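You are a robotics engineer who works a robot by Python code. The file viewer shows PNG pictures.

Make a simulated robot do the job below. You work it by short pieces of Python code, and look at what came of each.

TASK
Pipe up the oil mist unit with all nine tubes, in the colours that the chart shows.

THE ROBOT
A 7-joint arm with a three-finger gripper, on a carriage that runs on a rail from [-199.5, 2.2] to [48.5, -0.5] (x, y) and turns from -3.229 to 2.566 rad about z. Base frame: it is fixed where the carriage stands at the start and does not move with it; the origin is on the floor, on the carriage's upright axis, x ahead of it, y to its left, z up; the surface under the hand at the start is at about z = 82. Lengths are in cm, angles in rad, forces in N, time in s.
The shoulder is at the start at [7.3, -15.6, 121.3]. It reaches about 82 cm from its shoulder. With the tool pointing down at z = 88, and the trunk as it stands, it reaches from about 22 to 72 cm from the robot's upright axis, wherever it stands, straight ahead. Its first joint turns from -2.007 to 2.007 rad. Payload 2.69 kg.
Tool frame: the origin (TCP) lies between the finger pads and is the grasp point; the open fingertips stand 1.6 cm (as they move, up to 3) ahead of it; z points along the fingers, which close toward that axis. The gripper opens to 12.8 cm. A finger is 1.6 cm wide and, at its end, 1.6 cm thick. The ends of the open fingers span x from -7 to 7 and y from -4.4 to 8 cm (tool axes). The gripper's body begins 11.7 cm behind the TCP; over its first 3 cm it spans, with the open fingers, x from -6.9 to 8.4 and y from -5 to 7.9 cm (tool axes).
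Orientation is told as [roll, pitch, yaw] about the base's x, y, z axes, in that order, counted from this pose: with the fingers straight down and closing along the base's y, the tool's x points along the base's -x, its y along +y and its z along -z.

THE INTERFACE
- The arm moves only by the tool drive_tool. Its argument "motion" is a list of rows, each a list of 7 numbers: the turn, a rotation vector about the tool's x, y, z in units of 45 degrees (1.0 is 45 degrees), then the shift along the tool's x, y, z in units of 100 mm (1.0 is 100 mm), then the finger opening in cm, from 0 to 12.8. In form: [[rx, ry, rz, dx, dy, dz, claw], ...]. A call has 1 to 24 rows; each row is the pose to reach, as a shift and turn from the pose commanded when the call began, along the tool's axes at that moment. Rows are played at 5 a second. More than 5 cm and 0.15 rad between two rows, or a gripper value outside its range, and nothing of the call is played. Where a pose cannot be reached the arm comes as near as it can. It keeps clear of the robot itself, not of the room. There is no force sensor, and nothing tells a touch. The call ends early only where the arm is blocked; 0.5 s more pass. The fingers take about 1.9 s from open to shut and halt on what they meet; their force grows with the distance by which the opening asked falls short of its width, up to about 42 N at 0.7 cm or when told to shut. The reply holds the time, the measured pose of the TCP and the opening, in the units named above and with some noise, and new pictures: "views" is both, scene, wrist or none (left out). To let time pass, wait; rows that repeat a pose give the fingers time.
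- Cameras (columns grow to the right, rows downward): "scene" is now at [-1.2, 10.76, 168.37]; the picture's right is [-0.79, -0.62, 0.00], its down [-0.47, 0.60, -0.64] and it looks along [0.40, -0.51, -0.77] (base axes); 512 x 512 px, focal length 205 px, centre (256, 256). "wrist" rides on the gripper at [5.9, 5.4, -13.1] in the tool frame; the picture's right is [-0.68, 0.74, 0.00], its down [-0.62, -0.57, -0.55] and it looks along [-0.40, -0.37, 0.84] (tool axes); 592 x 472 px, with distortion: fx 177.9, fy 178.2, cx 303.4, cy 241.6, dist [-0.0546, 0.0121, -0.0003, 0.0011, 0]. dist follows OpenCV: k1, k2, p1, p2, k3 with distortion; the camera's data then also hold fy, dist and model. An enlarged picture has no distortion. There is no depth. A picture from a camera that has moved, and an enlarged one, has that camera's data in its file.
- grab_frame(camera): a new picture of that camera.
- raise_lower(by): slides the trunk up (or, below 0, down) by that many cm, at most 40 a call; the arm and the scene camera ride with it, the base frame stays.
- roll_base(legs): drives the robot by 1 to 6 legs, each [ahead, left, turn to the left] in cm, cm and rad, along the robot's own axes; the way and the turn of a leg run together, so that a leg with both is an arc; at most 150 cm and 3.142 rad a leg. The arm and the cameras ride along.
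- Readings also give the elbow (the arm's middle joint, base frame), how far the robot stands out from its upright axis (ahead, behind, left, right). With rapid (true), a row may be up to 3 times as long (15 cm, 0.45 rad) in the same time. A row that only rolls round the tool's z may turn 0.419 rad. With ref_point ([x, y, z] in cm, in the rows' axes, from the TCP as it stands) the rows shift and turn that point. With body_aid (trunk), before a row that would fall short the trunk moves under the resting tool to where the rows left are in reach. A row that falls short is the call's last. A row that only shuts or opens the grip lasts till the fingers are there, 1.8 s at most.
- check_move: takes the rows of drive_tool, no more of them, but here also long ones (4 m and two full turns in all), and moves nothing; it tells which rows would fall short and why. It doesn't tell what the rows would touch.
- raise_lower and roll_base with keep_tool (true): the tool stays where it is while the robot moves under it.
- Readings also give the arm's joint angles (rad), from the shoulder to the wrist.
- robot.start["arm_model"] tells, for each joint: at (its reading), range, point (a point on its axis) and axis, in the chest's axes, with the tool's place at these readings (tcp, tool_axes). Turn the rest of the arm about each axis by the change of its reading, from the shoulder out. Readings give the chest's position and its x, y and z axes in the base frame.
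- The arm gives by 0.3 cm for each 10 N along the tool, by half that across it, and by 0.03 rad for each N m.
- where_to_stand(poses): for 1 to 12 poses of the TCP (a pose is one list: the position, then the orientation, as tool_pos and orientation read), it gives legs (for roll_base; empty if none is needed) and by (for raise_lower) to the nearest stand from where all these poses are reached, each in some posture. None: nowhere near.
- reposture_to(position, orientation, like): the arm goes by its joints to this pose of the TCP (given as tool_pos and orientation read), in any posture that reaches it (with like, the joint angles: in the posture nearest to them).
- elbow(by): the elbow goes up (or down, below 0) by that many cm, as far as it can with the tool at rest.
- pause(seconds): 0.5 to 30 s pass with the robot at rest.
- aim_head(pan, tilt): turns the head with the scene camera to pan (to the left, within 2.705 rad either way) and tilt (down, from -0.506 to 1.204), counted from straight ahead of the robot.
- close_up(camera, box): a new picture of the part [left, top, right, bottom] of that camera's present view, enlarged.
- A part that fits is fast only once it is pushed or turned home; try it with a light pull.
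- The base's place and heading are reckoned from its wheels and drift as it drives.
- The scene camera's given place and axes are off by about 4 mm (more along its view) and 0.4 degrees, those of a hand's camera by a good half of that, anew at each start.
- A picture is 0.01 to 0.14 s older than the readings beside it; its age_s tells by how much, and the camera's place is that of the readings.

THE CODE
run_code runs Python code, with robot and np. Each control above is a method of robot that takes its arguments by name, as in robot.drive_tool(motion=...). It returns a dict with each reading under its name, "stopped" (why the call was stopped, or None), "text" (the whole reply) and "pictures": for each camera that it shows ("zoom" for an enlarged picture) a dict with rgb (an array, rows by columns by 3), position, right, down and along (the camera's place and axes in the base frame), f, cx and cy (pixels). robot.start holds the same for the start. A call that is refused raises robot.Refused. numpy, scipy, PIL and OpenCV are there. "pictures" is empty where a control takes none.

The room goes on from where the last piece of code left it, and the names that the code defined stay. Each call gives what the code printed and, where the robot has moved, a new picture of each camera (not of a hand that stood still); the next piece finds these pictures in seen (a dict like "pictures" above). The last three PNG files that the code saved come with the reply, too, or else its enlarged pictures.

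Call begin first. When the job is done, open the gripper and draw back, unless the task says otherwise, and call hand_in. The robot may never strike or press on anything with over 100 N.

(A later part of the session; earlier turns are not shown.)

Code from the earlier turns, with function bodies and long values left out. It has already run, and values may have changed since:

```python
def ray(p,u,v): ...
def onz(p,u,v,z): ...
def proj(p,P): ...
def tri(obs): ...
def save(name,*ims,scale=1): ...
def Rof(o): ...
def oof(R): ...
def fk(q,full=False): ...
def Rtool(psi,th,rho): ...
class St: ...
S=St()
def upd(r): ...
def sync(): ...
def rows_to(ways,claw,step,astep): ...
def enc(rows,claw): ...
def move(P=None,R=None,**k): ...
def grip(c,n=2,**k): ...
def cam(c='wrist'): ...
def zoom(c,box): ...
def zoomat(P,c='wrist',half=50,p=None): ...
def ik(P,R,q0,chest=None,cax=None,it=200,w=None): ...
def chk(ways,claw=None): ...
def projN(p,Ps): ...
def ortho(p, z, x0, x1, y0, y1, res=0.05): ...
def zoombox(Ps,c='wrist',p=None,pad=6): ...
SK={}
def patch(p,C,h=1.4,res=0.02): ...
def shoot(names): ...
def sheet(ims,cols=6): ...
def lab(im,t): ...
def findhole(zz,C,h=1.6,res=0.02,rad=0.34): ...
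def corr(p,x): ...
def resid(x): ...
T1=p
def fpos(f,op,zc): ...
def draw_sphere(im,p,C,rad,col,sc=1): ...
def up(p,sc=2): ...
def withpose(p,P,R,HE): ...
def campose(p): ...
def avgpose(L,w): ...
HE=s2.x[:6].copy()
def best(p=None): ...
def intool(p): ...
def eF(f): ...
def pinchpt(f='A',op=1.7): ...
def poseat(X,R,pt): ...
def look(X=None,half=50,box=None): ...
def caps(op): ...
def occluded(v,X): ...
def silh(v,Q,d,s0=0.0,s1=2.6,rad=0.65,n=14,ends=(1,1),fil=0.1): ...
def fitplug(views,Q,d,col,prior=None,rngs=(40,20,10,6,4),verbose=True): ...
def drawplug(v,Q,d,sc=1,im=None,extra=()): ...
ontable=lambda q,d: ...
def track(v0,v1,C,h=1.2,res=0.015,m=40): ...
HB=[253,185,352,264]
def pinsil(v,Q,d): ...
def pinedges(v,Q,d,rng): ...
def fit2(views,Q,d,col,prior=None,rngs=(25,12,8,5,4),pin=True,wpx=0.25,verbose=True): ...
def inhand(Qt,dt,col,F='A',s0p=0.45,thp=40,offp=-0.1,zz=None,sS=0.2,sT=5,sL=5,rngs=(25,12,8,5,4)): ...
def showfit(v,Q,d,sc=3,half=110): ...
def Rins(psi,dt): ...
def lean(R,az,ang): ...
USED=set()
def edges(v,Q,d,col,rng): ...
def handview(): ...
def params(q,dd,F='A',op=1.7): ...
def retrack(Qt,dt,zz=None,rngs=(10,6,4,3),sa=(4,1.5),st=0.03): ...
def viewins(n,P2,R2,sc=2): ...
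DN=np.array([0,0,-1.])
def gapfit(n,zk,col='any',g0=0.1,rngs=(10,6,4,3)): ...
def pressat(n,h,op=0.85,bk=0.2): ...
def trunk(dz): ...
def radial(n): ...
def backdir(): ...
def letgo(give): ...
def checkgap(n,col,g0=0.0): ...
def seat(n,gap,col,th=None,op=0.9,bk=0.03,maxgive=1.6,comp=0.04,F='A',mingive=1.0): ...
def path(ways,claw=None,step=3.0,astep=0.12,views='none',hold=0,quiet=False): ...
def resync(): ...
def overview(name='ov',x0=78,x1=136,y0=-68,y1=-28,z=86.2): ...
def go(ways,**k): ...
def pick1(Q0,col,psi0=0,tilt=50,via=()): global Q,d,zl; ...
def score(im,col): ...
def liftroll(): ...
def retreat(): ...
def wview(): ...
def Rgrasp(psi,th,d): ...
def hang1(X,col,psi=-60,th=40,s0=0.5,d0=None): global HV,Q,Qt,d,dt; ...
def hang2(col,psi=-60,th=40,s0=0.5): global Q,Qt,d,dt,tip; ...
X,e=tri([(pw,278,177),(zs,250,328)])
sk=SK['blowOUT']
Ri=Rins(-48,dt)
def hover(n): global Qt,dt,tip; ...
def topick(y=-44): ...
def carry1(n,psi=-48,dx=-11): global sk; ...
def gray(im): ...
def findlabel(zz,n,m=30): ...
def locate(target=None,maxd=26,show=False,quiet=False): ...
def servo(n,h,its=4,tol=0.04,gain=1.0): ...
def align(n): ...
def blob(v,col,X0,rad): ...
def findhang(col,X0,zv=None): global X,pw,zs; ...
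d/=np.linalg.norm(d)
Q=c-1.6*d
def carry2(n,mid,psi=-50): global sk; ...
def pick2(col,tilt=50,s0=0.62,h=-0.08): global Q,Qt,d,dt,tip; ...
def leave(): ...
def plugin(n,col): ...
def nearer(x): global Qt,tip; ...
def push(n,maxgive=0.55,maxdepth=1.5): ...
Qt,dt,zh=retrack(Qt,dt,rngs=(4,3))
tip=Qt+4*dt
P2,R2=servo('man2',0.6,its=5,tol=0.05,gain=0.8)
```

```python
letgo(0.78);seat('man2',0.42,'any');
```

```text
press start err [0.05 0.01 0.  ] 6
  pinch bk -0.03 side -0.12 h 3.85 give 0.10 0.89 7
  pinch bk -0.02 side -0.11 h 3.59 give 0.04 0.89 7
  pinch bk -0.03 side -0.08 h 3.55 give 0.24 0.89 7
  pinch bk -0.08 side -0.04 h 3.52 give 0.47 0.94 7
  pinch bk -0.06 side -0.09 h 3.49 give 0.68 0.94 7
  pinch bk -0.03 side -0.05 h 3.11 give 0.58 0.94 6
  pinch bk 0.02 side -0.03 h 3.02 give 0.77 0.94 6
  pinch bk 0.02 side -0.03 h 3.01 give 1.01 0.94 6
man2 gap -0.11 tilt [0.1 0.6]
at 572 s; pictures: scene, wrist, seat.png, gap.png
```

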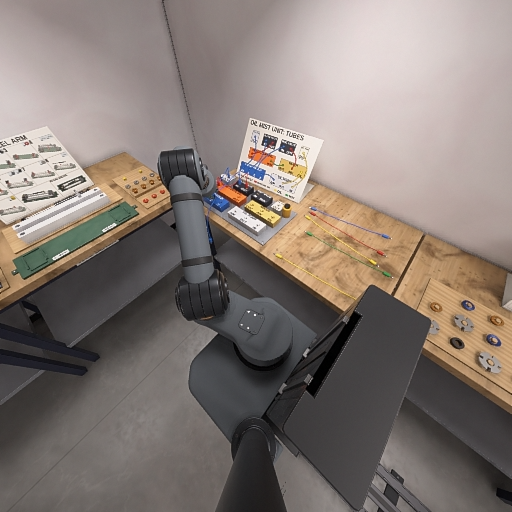

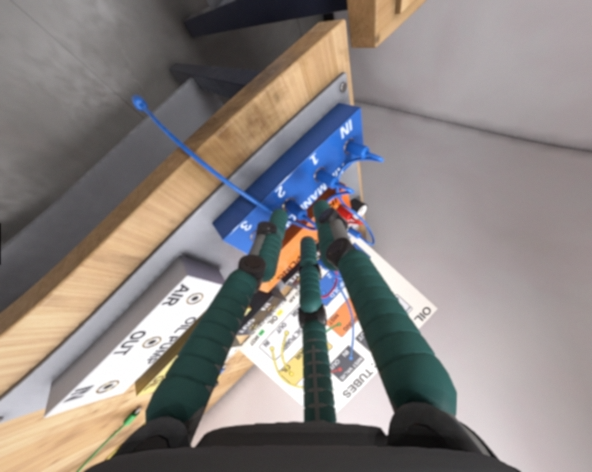

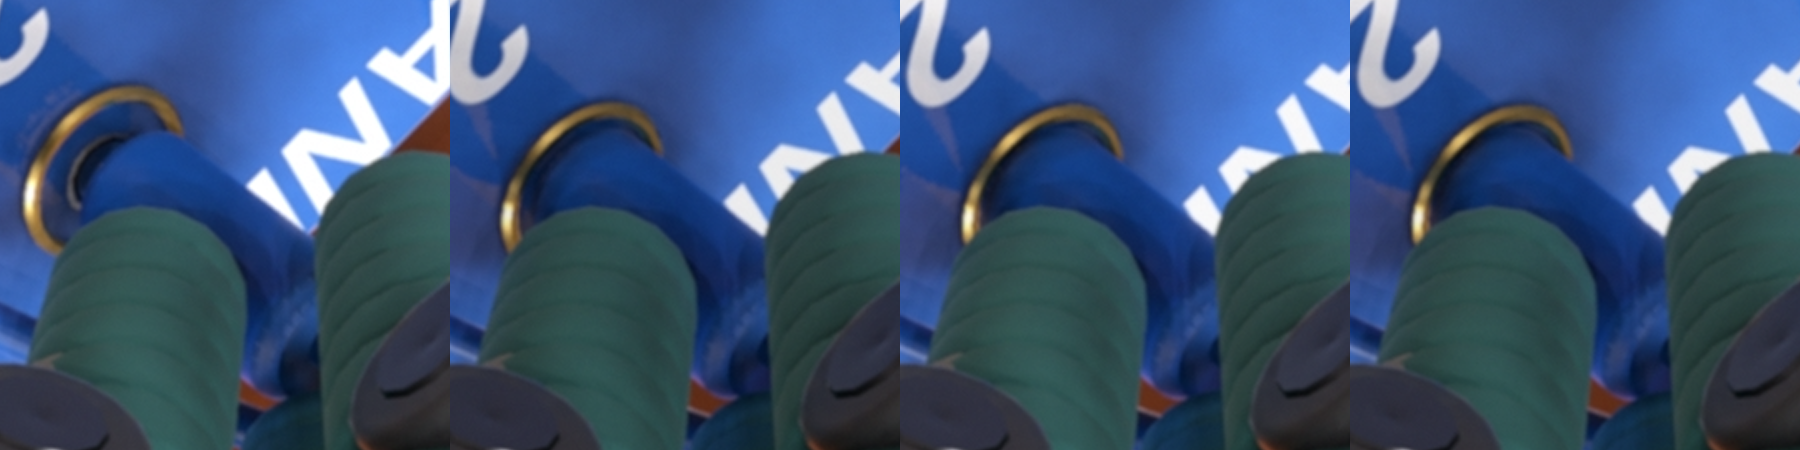

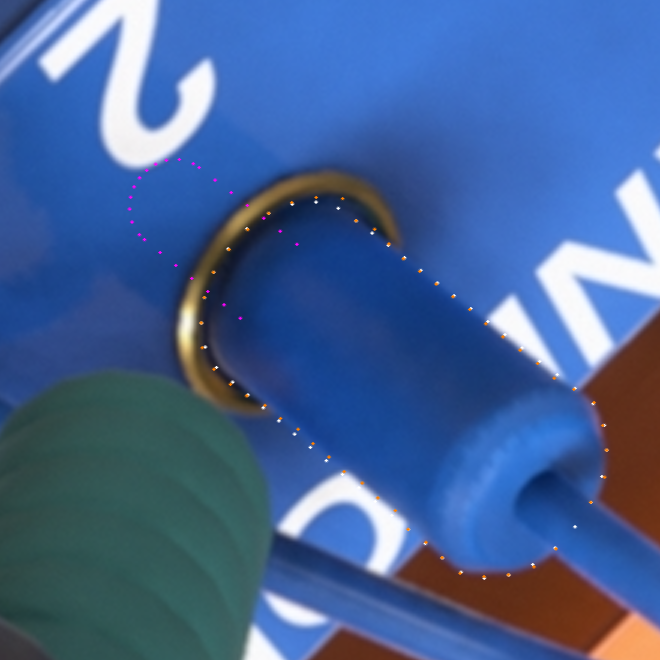

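```python
def hang1(X,col,psi=-60,th=40,d0=None):
    global Q,d,HV
    d0=DN if d0 is None else np.array(d0)/np.linalg.norm(d0)
    zw=look(X);Q,d=fit2([zw],X-1.3*d0,d0,col,lambda q,dd:np.r_[(q+1.3*dd-X)/0.5,(dd-d0)[:2]/0.25],rngs=(40,25,12,8,5,4));d1=d.copy()
    Rh=Rgrasp(psi,th,d);bk=-np.r_[Rh[:2,2],0]/np.linalg.norm(Rh[:2,2])
    go([poseat(Q+8*bk+[0,0,5.5],Rh,pinchpt()),poseat(Q+3.5*bk+[0,0,3],Rh,pinchpt())],step=2,hold=3,claw=3.4,quiet=True)
    zw2=look(Q+1.5*d);HV=[zw,zw2]
    Q,d=fit2(HV,Q,d,col,lambda q,dd:np.r_[(dd-d1)/0.015],rngs=(60,40,25,12,8,5,4))
    save('c',showfit(zw,Q,d),showfit(zw2,Q,d))
retreat()
if findhang('blue',[113.4,-28.4,66]):
    hang1(X,'blue');hang2('blue',s0=0.55)
```

```text
at [108.36 -18.95  82.92] err [-0.04  0.05 -0.08] aerr 0.003 op 3.59 q [-1.35  1.73  1.1   1.36 -1.55  0.49  2.32] t 576.5
[113.74 -28.14  66.5 ] [0.15, 0.15]
fit rear [113.61 -27.99  67.67] dir [ 0.034 -0.002 -0.999] n 52 med px 0.23 bias [0.3 0.1]
fit rear [113.64 -28.21  67.41] dir [ 0.033  0.001 -0.999] n 105 med px 0.24 bias [0.4 0.5]
fit rear [113.69 -28.23  67.41] dir [ 0.026  0.002 -1.   ] n 57 med px 0.33 bias [-0.8 -0. ]
theta 40.2 lat -0.4 s0 0.61 off -0.05 side 0.07
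corr [-0.03  0.1  -0.01]
at [112.48 -26.36  68.27] err [-0.12 -0.06  0.04] aerr 0.006 op 1.66 q [-0.98  1.49  1.59  0.88 -1.59  0.36  2.36] t 584.2
fit rear [-1.    0.61  2.43] dir [ 0.607 -0.307  0.733] n 40 med px 0.44 bias [-0.2 -0.1]
theta 42.8 lat 2.1 s0 0.26 off -0.24 side 0.04 tip [ 1.43 -0.62  5.36]
fit rear [-0.99  0.6   2.4 ] dir [ 0.607 -0.303  0.734] n 39 med px 0.45 bias [-0.4 -0.1]
theta 42.7 lat 2.4 s0 0.27 off -0.22 side 0.04 tip [ 1.44 -0.61  5.34]
at 584 s; pictures: scene, wrist, b.png, c.png, a.png
```

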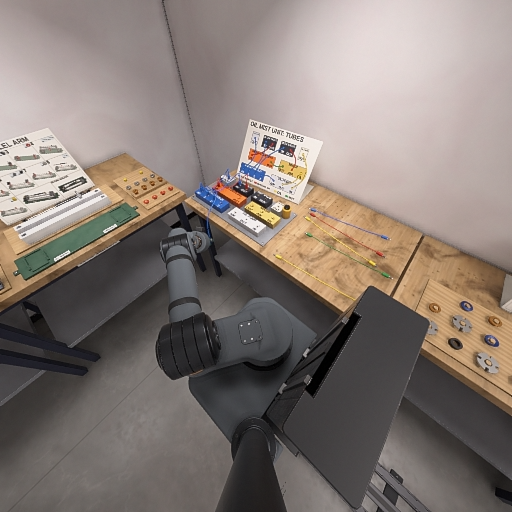

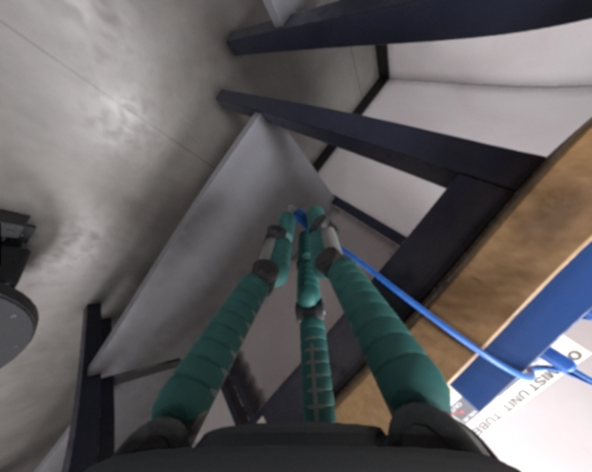

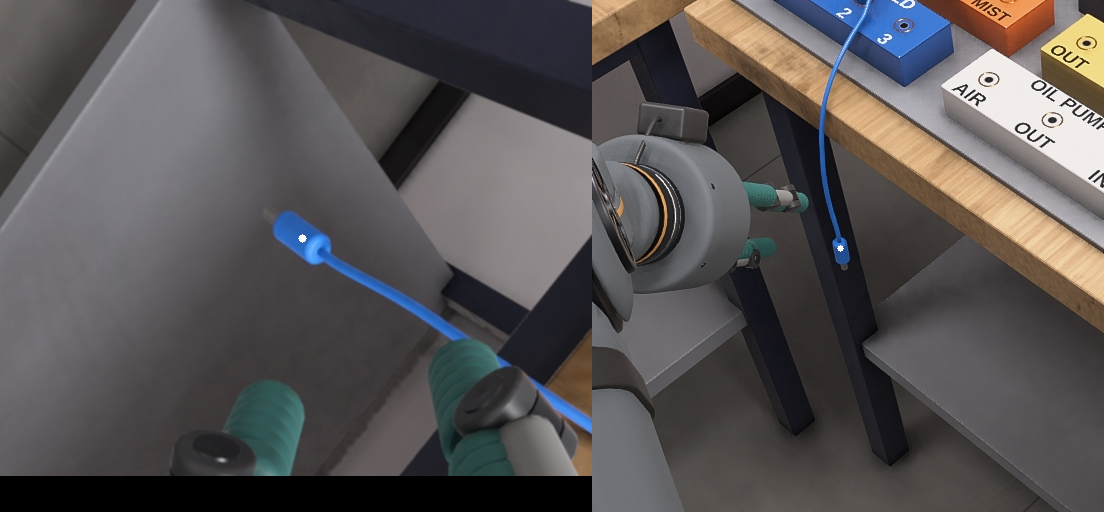

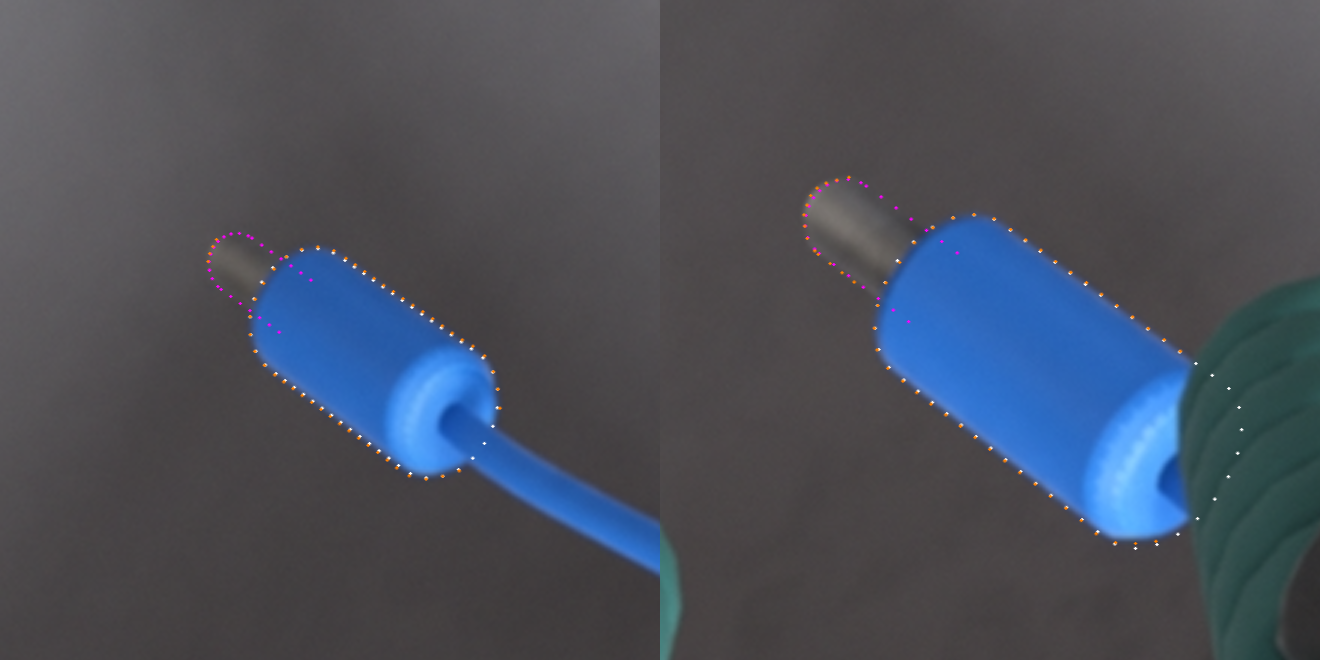

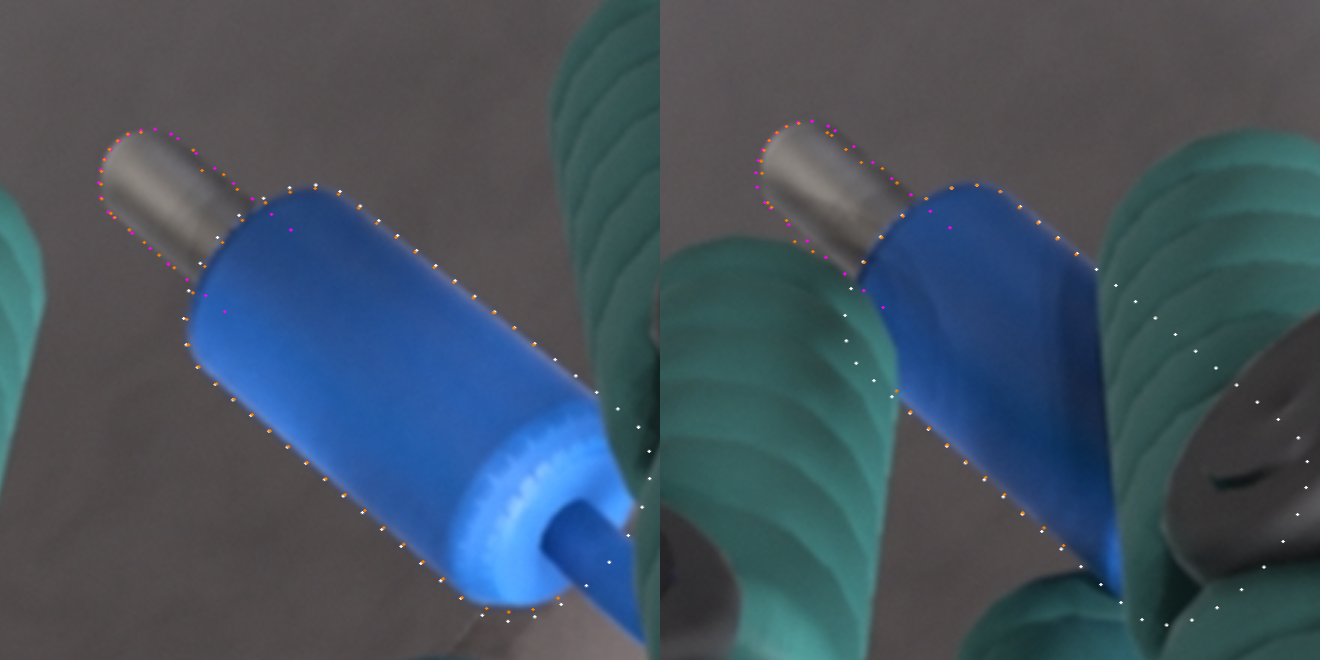

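```python
def carry2(n,mid,psi=-50,top=6):
    global sk
    sk=SK[n];Ri=Rins(psi,dt);t0=S.cP+S.cR@tip
    go([poseat(t0+[0,2,3],S.cR,tip),poseat([t0[0],-24,84],Rins(-60,dt),tip),poseat([t0[0],-27,95],Ri,tip)]+[poseat(m,Ri,tip) for m in mid]+[poseat(sk+[0,0,top],Ri,tip),poseat(sk+[0,0,2.3],Ri,tip)],step=1.5,hold=4)
    hover(n)
carry2('mistIN',[[112,-37,101],[109,-47,98],[105,-53,94]],psi=-50,top=5)
```

```text
at [101.16 -54.45  93.33] err [-0.09  0.09 -0.08] aerr 0.006 op 1.66 q [ 0.68  0.22  0.66  1.86 -0.13 -0.15  0.64] t 596.4
theta 42.2 lat 2.3 s0 0.26 off -0.21 side 0.04 tip [ 1.42 -0.6   5.36]
locate ['mistIN', 'LmistIN', 'mistOUT', 'LmistOUT', 'LblowOUT', 'mixOUT', 'LmixOUT', 'headMIST', 'LheadMIST'] dP vs cmd [-0.11  0.14 -0.12] rot [-0.0023 -0.0028 -0.0038] res [0.3 0.2 0.4 0.2 0.8 0.2 0.3 0.4 0.1]
[-0.08  0.1   2.19]
at 596 s; pictures: scene, wrist, loc.png, a.png
```

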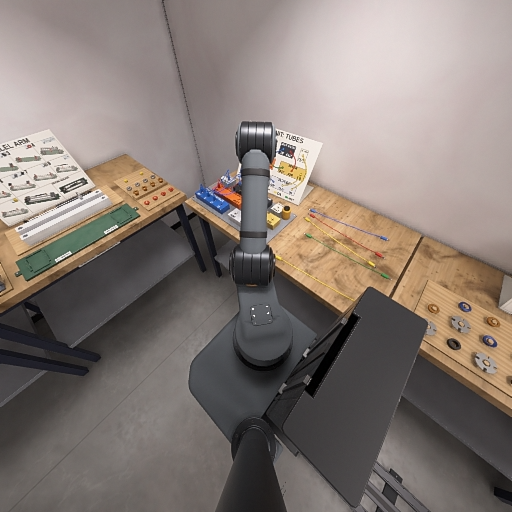

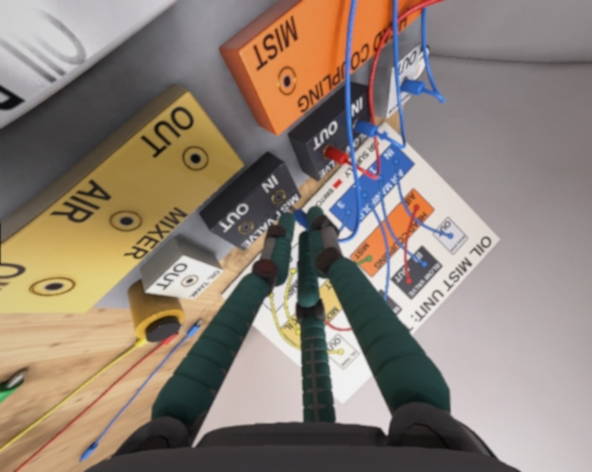

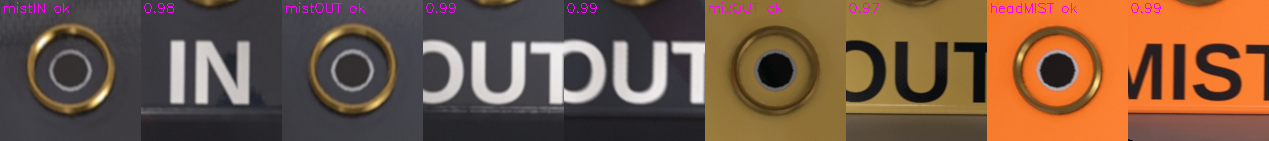

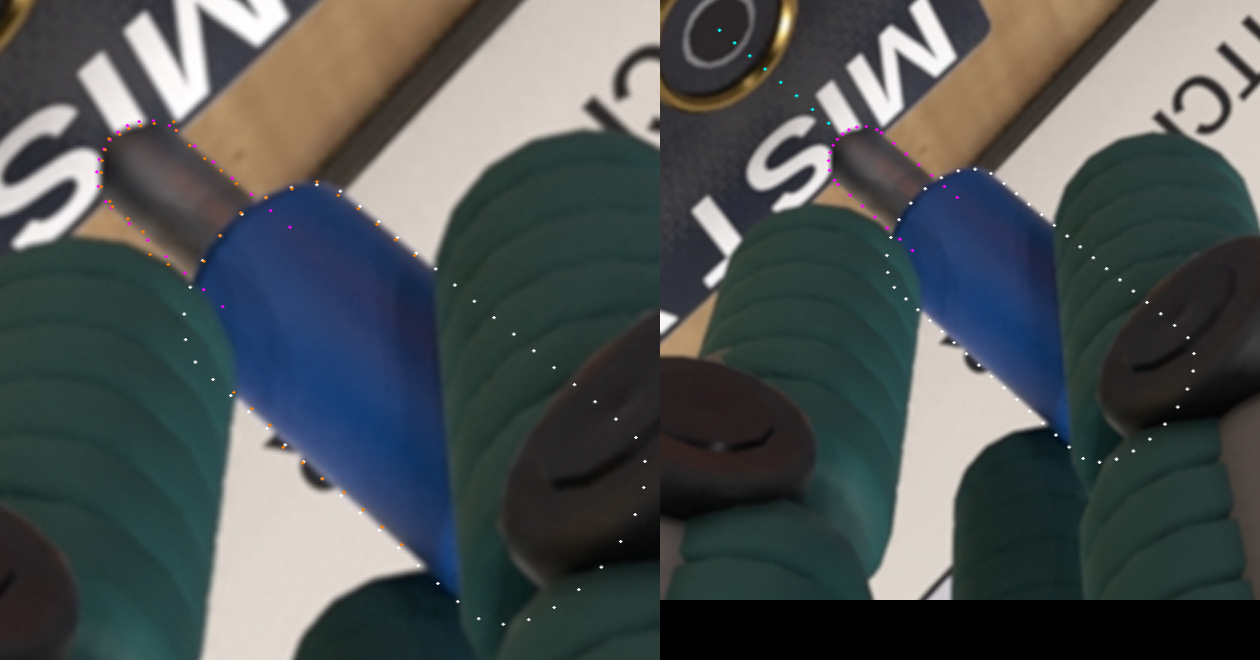

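```python
plugin('mistIN','blue')
```

```text
servo 1.1 err [-0.06 -0.04  0.09] axis [ 0.5 -0.5] 9 True its 1
  servo 0.6 err [0.   0.02 0.01] axis [ 0.5 -0.6] 9 True its 1
  tip [0.02 0.01 0.25] want 0.36 give -0.14 1.66 10
  tip [-0.03 -0.05  0.01] want 0.11 give -0.21 1.66 10
  tip [ 0.02  0.04 -0.16] want -0.14 give -0.04 1.66 10
  tip [ 0.03  0.04 -0.34] want -0.39 give 0.12 1.66 10
  tip [ 0.05  0.02 -0.56] want -0.64 give -0.09 1.66 9
  tip [ 0.08 -0.   -0.74] want -0.94 give 0.16 1.66 9
  tip [ 0.09 -0.01 -0.83] want -1.24 give 0.36 1.66 9
  tip [ 0.13 -0.06 -0.95] want -1.54 give 0.62 1.66 9
  press start err [ 0.07  0.02 -0.01] 10
  pinch bk -0.01 side 0.05 h 3.94 give 0.01 0.83 10
  pinch bk 0.07 side -0.04 h 3.71 give 0.07 0.83 10
  pinch bk 0.07 side -0.03 h 3.59 give 0.20 0.83 10
  pinch bk 0.07 side -0.05 h 3.55 give 0.41 0.83 10
  pinch bk 0.04 side -0.05 h 3.52 give 0.56 0.87 10
  pinch bk 0.08 side -0.05 h 3.47 give 0.76 0.87 10
  pinch bk 0.08 side -0.05 h 3.09 give 0.69 0.87 10
  pinch bk 0.12 side -0.04 h 3.07 give 0.91 0.87 10
  pinch bk 0.12 side -0.04 h 3.06 give 1.15 0.87 10
  pinch bk 0.13 side -0.03 h 3.04 give 1.37 0.87 10
mistIN gap -0.04 tilt [-1.  -0.3]
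at 623 s; pictures: scene, wrist, push.png, seat.png, gap.png
```

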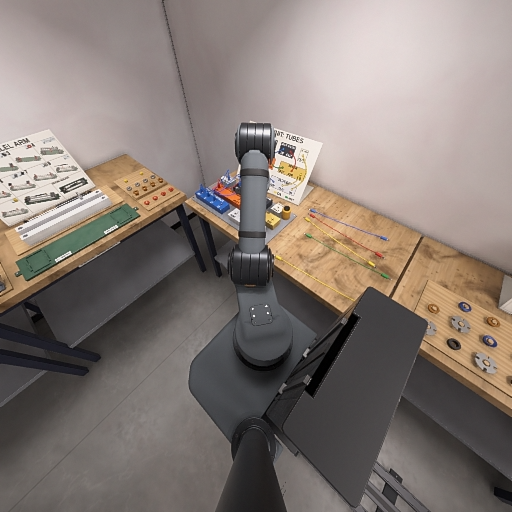

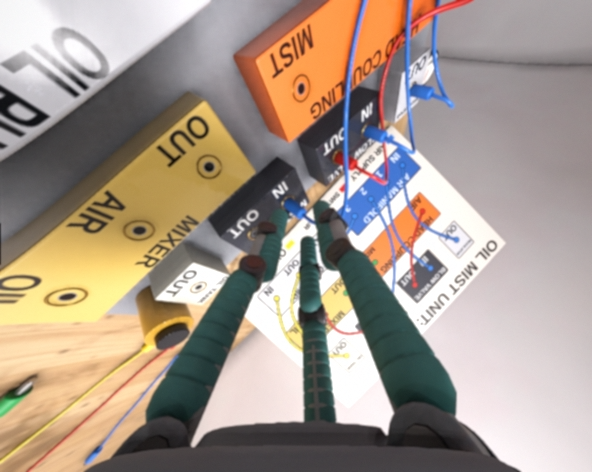

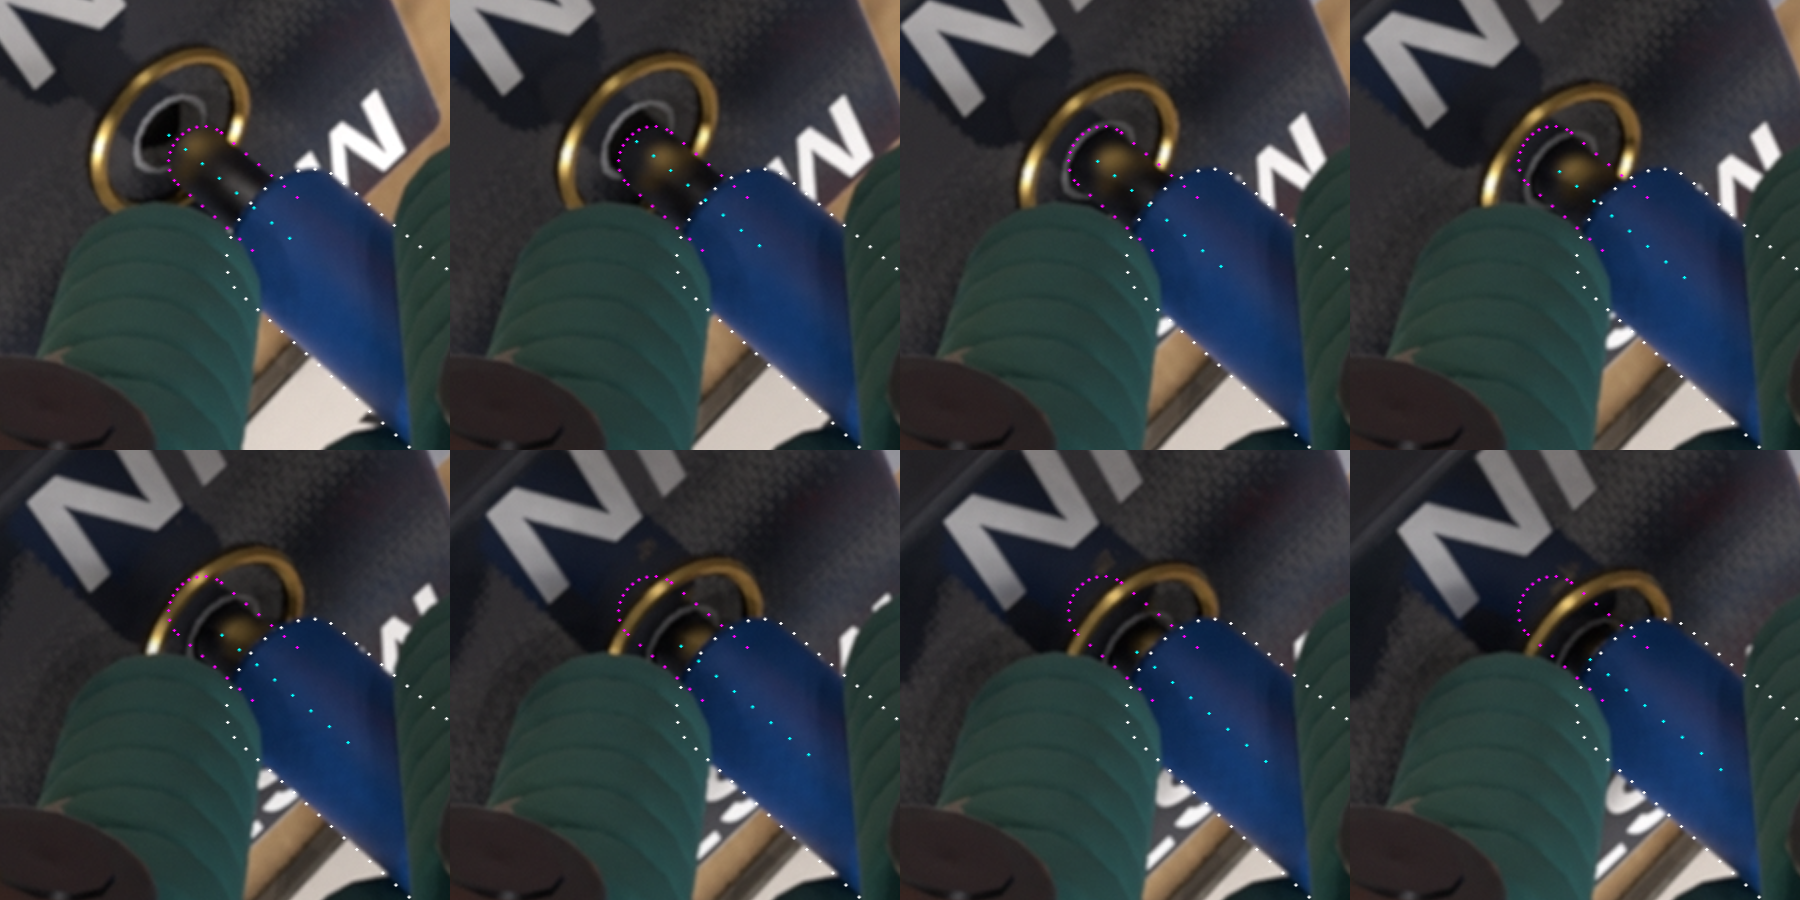

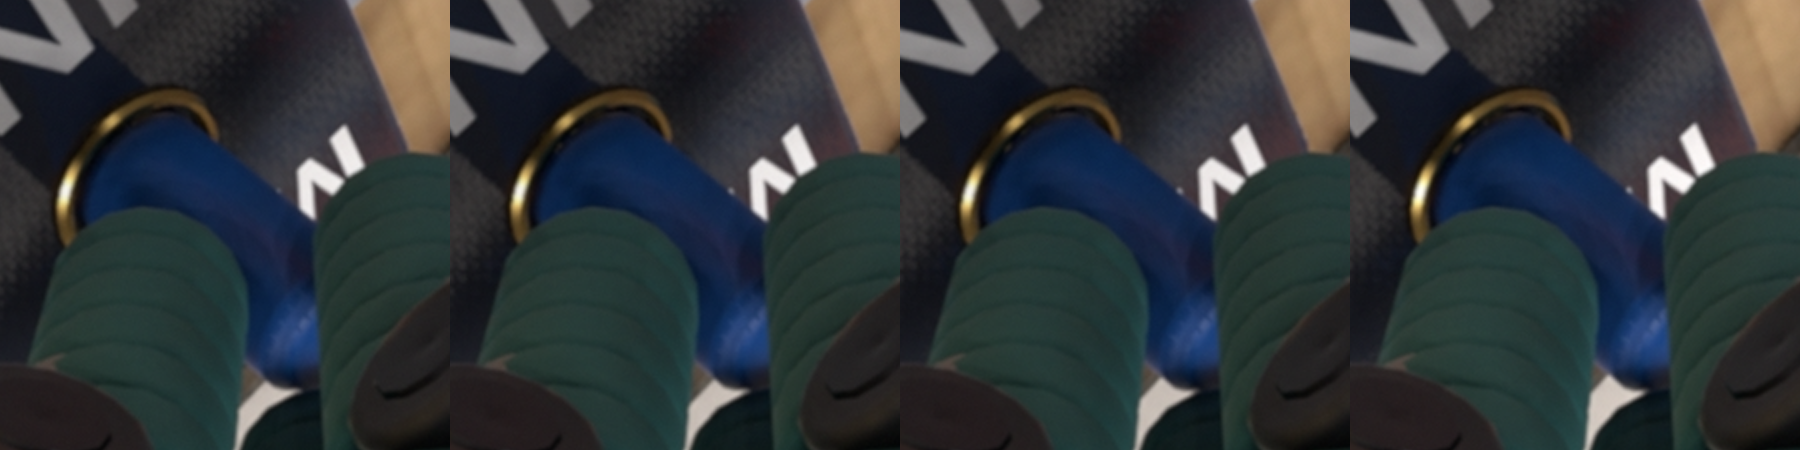

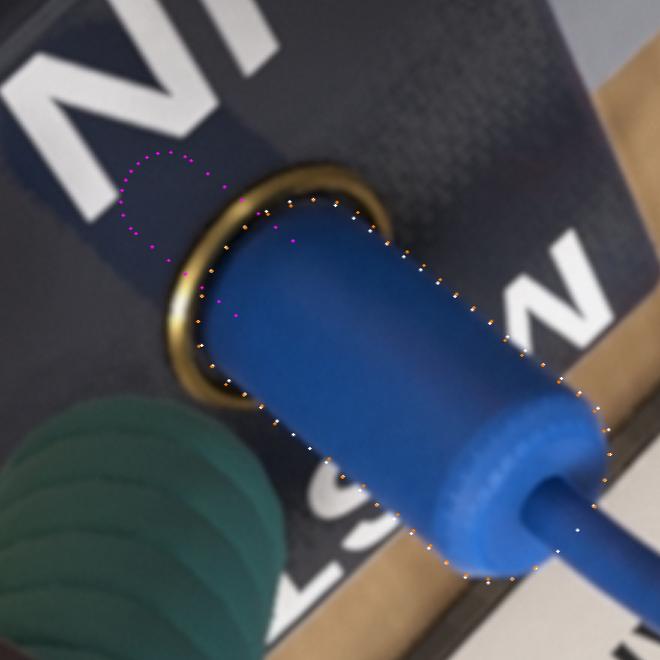

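```python
def seat(n,gap,col,th=None,op=0.9,bk=0.03,maxgive=1.35,comp=0.04,F='A',mingive=0.85):
    sk=SK[n];back=backdir();pp=pinchpt(F,op);rad=radial(n)
    goal=sk+[0,0,3.26+gap+0.35]+bk*back
    Rn=S.cR if th is None else Rtool(np.degrees(np.arctan2(-back[1],-back[0])),th,150)
    for i in range(4):
        P2,R2,ob=locate(None,quiet=True);e=P2+R2@pp-goal
        if i and np.linalg.norm(e[:2])<0.07 and abs(e[2])<0.15: break
        if i<3: move(S.cP+S.cR@pp-Rn@pp-e*(1 if i==0 else 0.85),Rn,step=0.7,hold=2,quiet=True)
    print('  press start err',e.round(2),len(ob))
    grip(op,3,quiet=True);P2,R2,ob=locate(None,quiet=True);h0=(P2+R2@pp-sk)[2];c0=S.cP.copy();e0=S.P-S.cP;ims=[];gv=0;hp=9
    for i in range(18):
        move(S.cP+[0,0,-0.25 if gv<0.4 else -0.18]-(comp*rad if gv>0.3 else 0),step=0.3,hold=2,quiet=True)
        P2,R2,ob=locate(None,quiet=True);t=P2+R2@pp-sk;gv=0.5*(S.P-S.cP-e0)[2]+0.5*(t[2]-(h0+S.cP[2]-c0[2]))
        print('  pinch bk %.2f side %.2f h %.2f give %.2f'%(t@back,t@np.cross(back,DN),t[2],gv),S.op,len(ob));ims.append(up(zoom('wrist',HB),2)[130:580,300:750])
        if (t[2]<3.15 and gv>mingive and hp-t[2]<0.06) or gv>maxgive or t[2]<2.5 or t@back>0.45: break
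        hp=t[2]
    save('seat',sheet(ims[-4:],4))
    move(np.r_[c0[:2],S.cP[2]+gv+0.5],step=0.6,quiet=True);grip(3.0,3,quiet=True)
    move(S.cP+[0,0,1.2]+1.0*back,step=0.7,hold=3,quiet=True)
    return checkgap(n,col)
retreat();go([(S.cP+[0,2,4],Rtool(-40,40,120)),([102,-48,106],Rtool(-35,30,42))],step=2.5,quiet=True,hold=2)
grip(10,2,quiet=True);overview('ov1')
go([([88,-48,108],Rtool(-25,30,10)),([78,-58,104],Rtool(-10,40,-20))],claw=2.6,hold=2)
pw=wview();save('b',pw)
```

```text
at [ 77.71 -57.82 103.9 ] err [-0.29  0.18 -0.1 ] aerr 0.006 op 2.56 q [1.33 0.17 0.5  1.6  0.48 1.21 1.4 ] t 632.1
at 632 s; pictures: scene, wrist, ov1.png, b.png
```

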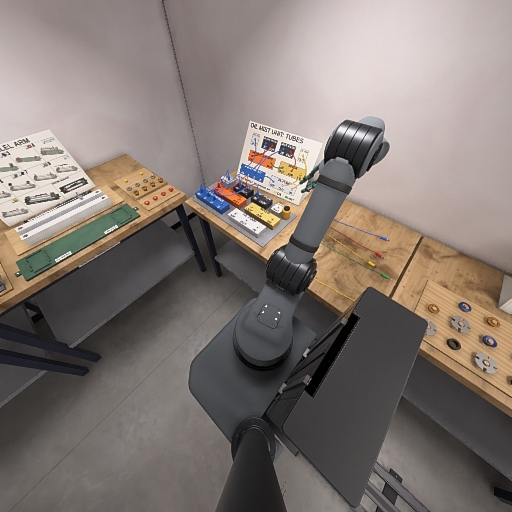

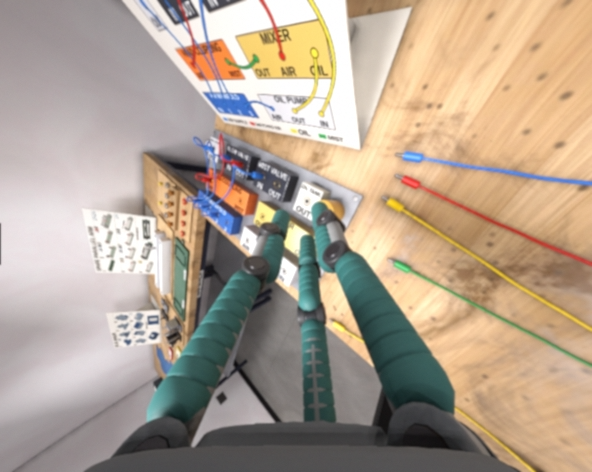

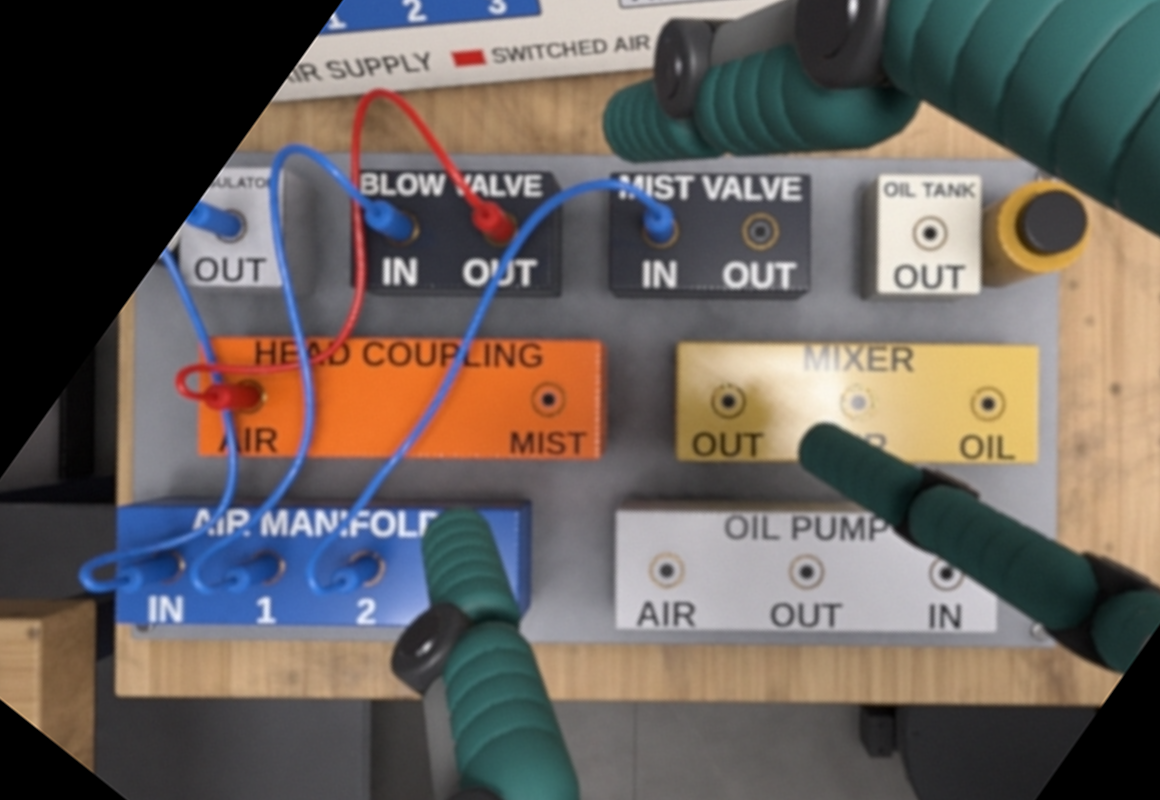

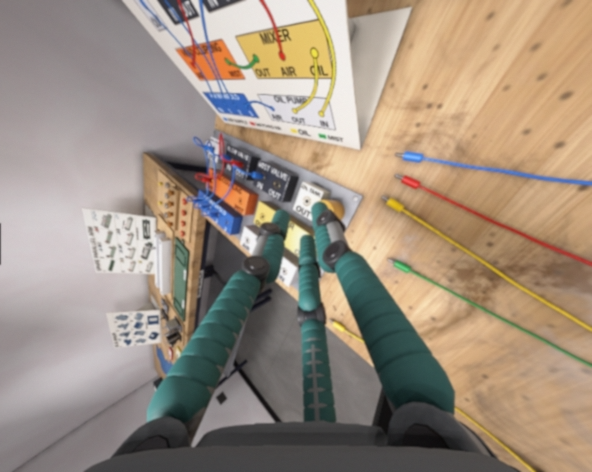

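```python
print('back edge',onz(T1,450,25,82).round(1),onz(T1,550,55,82).round(1),'chart corner',onz(pw,360,149,82).round(1))
print([onz(pw,*u,82.7).round(1) for u in [(417,185),(402,209),(421,158),(410,269),(344,330)]])
pick1([73.85,-66.25],'red',psi0=-3)
```

```text
back edge [ 47.  -90.8  82. ] [ 29.4 -90.5  82. ] chart corner [ 85.4 -68.3  82. ]
[array([ 73.9, -66. ,  82.7]), array([ 74. , -61.9,  82.7]), array([ 75.4, -69.7,  82.7]), array([ 68. , -53.8,  82.7]), array([ 71.1, -34.1,  82.7])]
at [ 71.6  -65.93  94.73] err [-0.21  0.21 -0.03] aerr 0.005 op 2.56 q [1.53 0.12 1.05 1.04 0.49 1.51 1.21] t 634.0
fit rear [ 73.71 -66.04  82.7 ] dir [ 0.999 -0.055 -0.002] n 68 med px 0.29 bias [-0.7 -0.3]
at 634 s; pictures: scene, wrist, a.png
```

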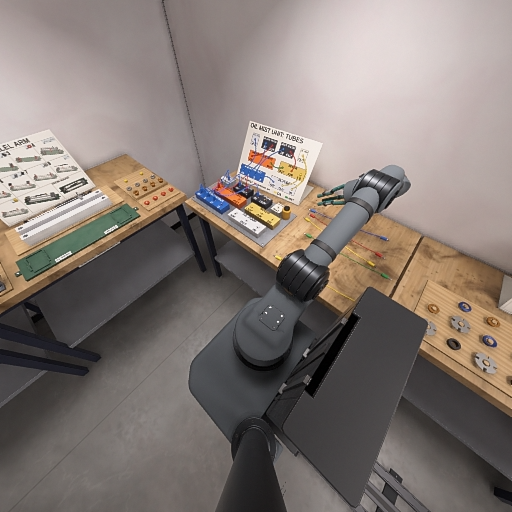

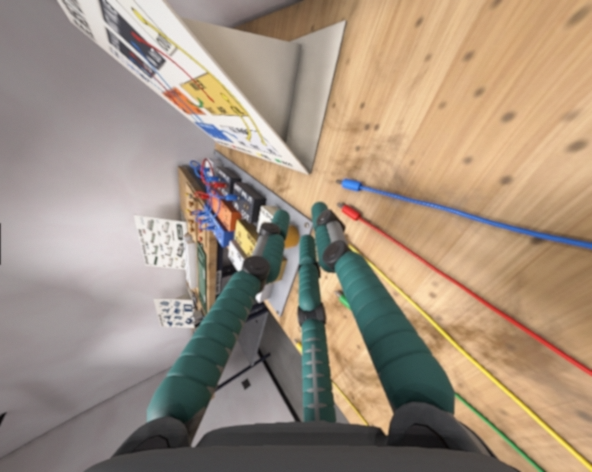

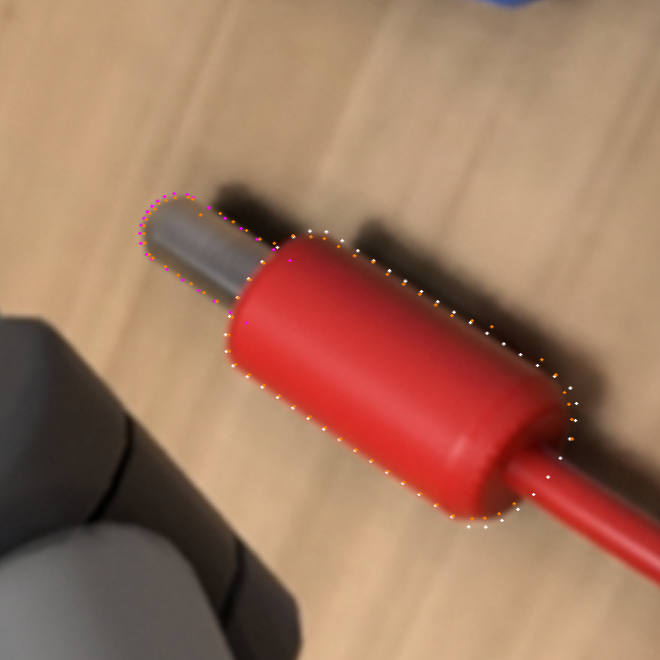

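```python
pick2('red')
```

```text
fit rear [ 73.62 -66.01  82.7 ] dir [ 0.999 -0.054 -0.002] n 31 med px 0.37 bias [-0.2 -0.1]
shift [-0.1   0.03] oz 0.02
at [ 72.72 -65.85  85.1 ] err [-0.17  0.12  0.15] aerr 0.005 op 1.96 q [1.48 0.16 1.27 1.01 0.61 1.36 1.11] t 639.7
at [ 72.7  -65.82  85.02] err [-0.19  0.15  0.07] aerr 0.006 op 1.72 q [1.49 0.16 1.27 1.01 0.61 1.37 1.11] t 641.3
fit rear [-1.1   0.65  2.4 ] dir [ 0.547 -0.326  0.771] n 43 med px 0.42 bias [-0.9  0.3]
theta 39.6 lat -0.5 s0 0.32 off -0.31 side 0.01 tip [ 1.09 -0.66  5.49]
fit rear [-1.11  0.65  2.39] dir [ 0.552 -0.324  0.768] n 42 med px 0.31 bias [-0.6  0.1]
theta 39.8 lat -0.2 s0 0.34 off -0.31 side 0.01 tip [ 1.1  -0.65  5.46]
at 643 s; pictures: scene, wrist, b.png
```

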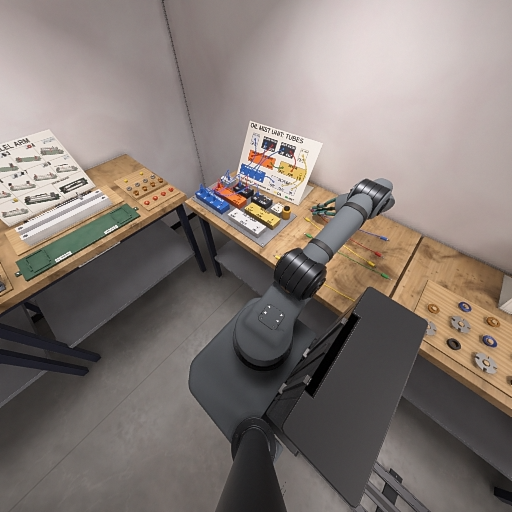

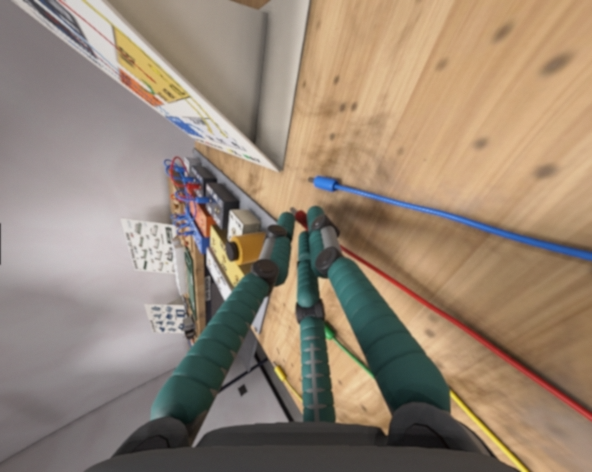

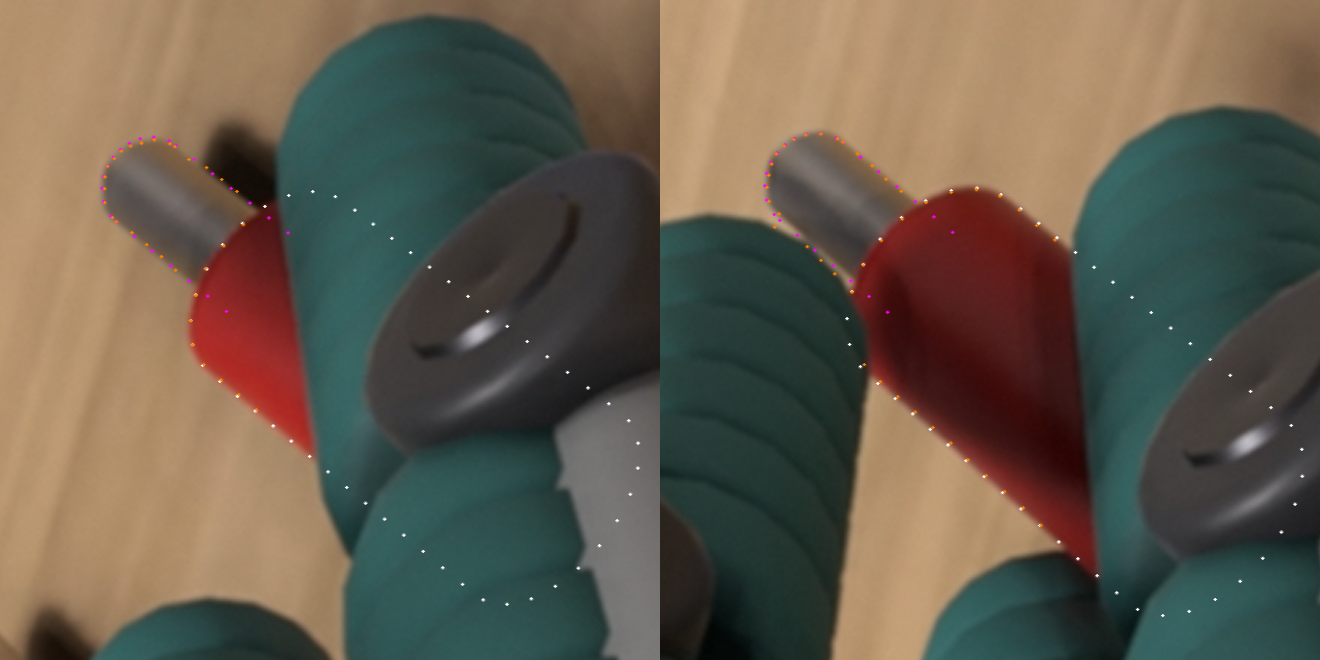

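```python
nearer(0.1)
def liftroll():
    x,y=S.cP[:2]
    go([([x-2,y,98],Rtool(-10,50,-30)),([x-6,y+1,110],Rtool(-30,52,-30)),([x-9,y+2,122],Rtool(-45,55,-30))],step=2,hold=3)
    go([([78,min(-42,0.5*(y-38)),124],Rtool(-40,48,-30)),([86,-37,124],Rtool(-30,42,-30)),([92,-33,122],Rtool(-30,40,30)),([97,-29,120],Rtool(-30,40,90)),([100,-25,119],Rtool(-35,40,150))],step=2,hold=2)
def carry1(n,psi=-48,dx=-11):
    global sk
    sk=SK[n];Ri=Rins(psi,dt);x=sk[0]+dx
    w=[poseat([max(x-2,97),-21,112],Ri,tip),poseat([x,-21,98],Ri,tip)]
    if sk[1]<-44: w+=[poseat([x+0.35*(-dx),-33,97],Ri,tip)]
    go(w+[poseat(sk+[-2,3,8],Ri,tip),poseat(sk+[0,0,4],Ri,tip),poseat(sk+[0,0,2.3],Ri,tip)],step=1.5,hold=4)
    hover(n)
liftroll()
Ri=Rins(-48,dt)
print(chk([poseat([97,-21,112],Ri,tip),poseat([92,-21,98],Ri,tip),poseat([92,-33,97],Ri,tip),poseat(SK['mixAIR']+[0,0,4],Ri,tip),poseat(SK['mixAIR']+[0,0,-2],Ri,tip)]))
```

```text
at [ 63.57 -63.74 121.95] err [-0.32  0.23 -0.05] aerr 0.008 op 1.72 q [1.42 0.41 0.19 1.52 0.6  1.26 1.92] t 647.3
would fall short: row 5 (row 5: joint 7 at its end (1 is at the shoulder); short by 2.9 cm and 3.019 rad; another posture of the arm reaches the last pose; with body_aid the robot looks for a place from which the rows are in reach)
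Traceback (most recent call last):
  File "code100", line 14, in <module>
    liftroll()
    ~~~~~~~~^^
  File "code100", line 6, in liftroll
    go([([78,min(-42,0.5*(y-38)),124],Rtool(-40,48,-30)),([86,-37,124],Rtool(-30,42,-30)),([92,-33,122],Rtool(-30,40,30)),([97,-29,120],Rtool(-30,40,90)),([100,-25,119],Rtool(-35,40,150))],step=2,hold=2)
    ~~^^^^^^^^^^^^^^^^^^^^^^^^^^^^^^^^^^^^^^^^^^^^^^^^^^^^^^^^^^^^^^^^^^^^^^^^^^^^^^^^^^^^^^^^^^^^^^^^^^^^^^^^^^^^^^^^^^^^^^^^^^^^^^^^^^^^^^^^^^^^^^^^^^^^^^^^^^^^^^^^^^^^^^^^^^^^^^^^^^^^^^^^^^^^^^^^^^^^^
  File "code63", line 4, in go
    if 'every row' not in t: print(t);raise RuntimeError('reach')
                                      ^^^^^^^^^^^^^^^^^^^^^^^^^^^
RuntimeError: reach
at 647 s; pictures: scene, wrist
```

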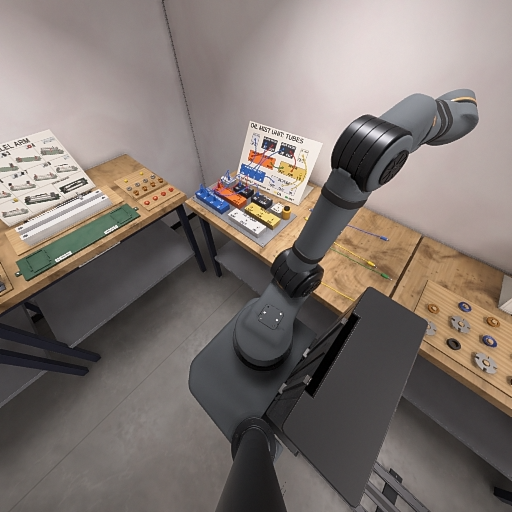

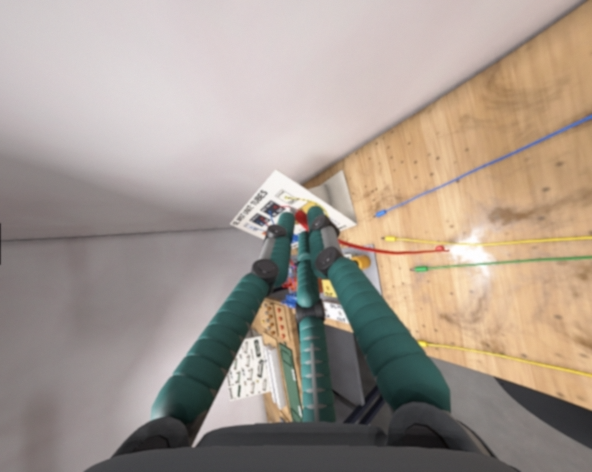

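```python
def roll2(y):
    go([([78,min(-42,0.5*(y-38)),124],Rtool(-40,48,-30)),([86,-37,124],Rtool(-30,42,-30))],step=2,quiet=True)
    go([([92,-33,122],Rtool(-30,40,30)),([97,-29,120],Rtool(-30,40,90))],step=2,quiet=True);go([([100,-25,119],Rtool(-35,40,150))],step=2,hold=2)
def liftroll():
    x,y=S.cP[:2]
    go([([x-2,y,98],Rtool(-10,50,-30)),([x-6,y+1,110],Rtool(-30,52,-30)),([x-9,y+2,122],Rtool(-45,55,-30))],step=2,hold=3)
    roll2(y)
roll2(-66)
carry1('mixAIR',dx=-2)
```

```text
at [ 99.93 -24.85 119.01] err [-0.07  0.15  0.01] aerr 0.005 op 1.72 q [-0.01  0.73 -0.22  1.88 -0.14  0.92  0.11] t 661.1
at [ 91.21 -45.88  93.32] err [-0.13  0.09  0.04] aerr 0.004 op 1.72 q [-0.01  1.28  0.48  2.03  1.56  0.32 -1.55] t 670.7
theta 40.4 lat 0.2 s0 0.41 off -0.25 side 0.04 tip [ 1.16 -0.61  5.35]
locate ['mixAIR', 'LmixAIR', 'mixOIL', 'LmixOIL', 'mixOUT', 'LmixOUT', 'pumpOUT', 'LpumpOUT', 'pumpIN', 'LpumpIN'] dP vs cmd [-0.17  0.18 -0.18] rot [-0.0026 -0.0053  0.0006] res [0.6 0.4 2.5 2.3 0.8 1.1 1.3 0.7 0.4 0.4]
[-0.15  0.22  2.13]
at 671 s; pictures: scene, wrist, loc.png, a.png
```

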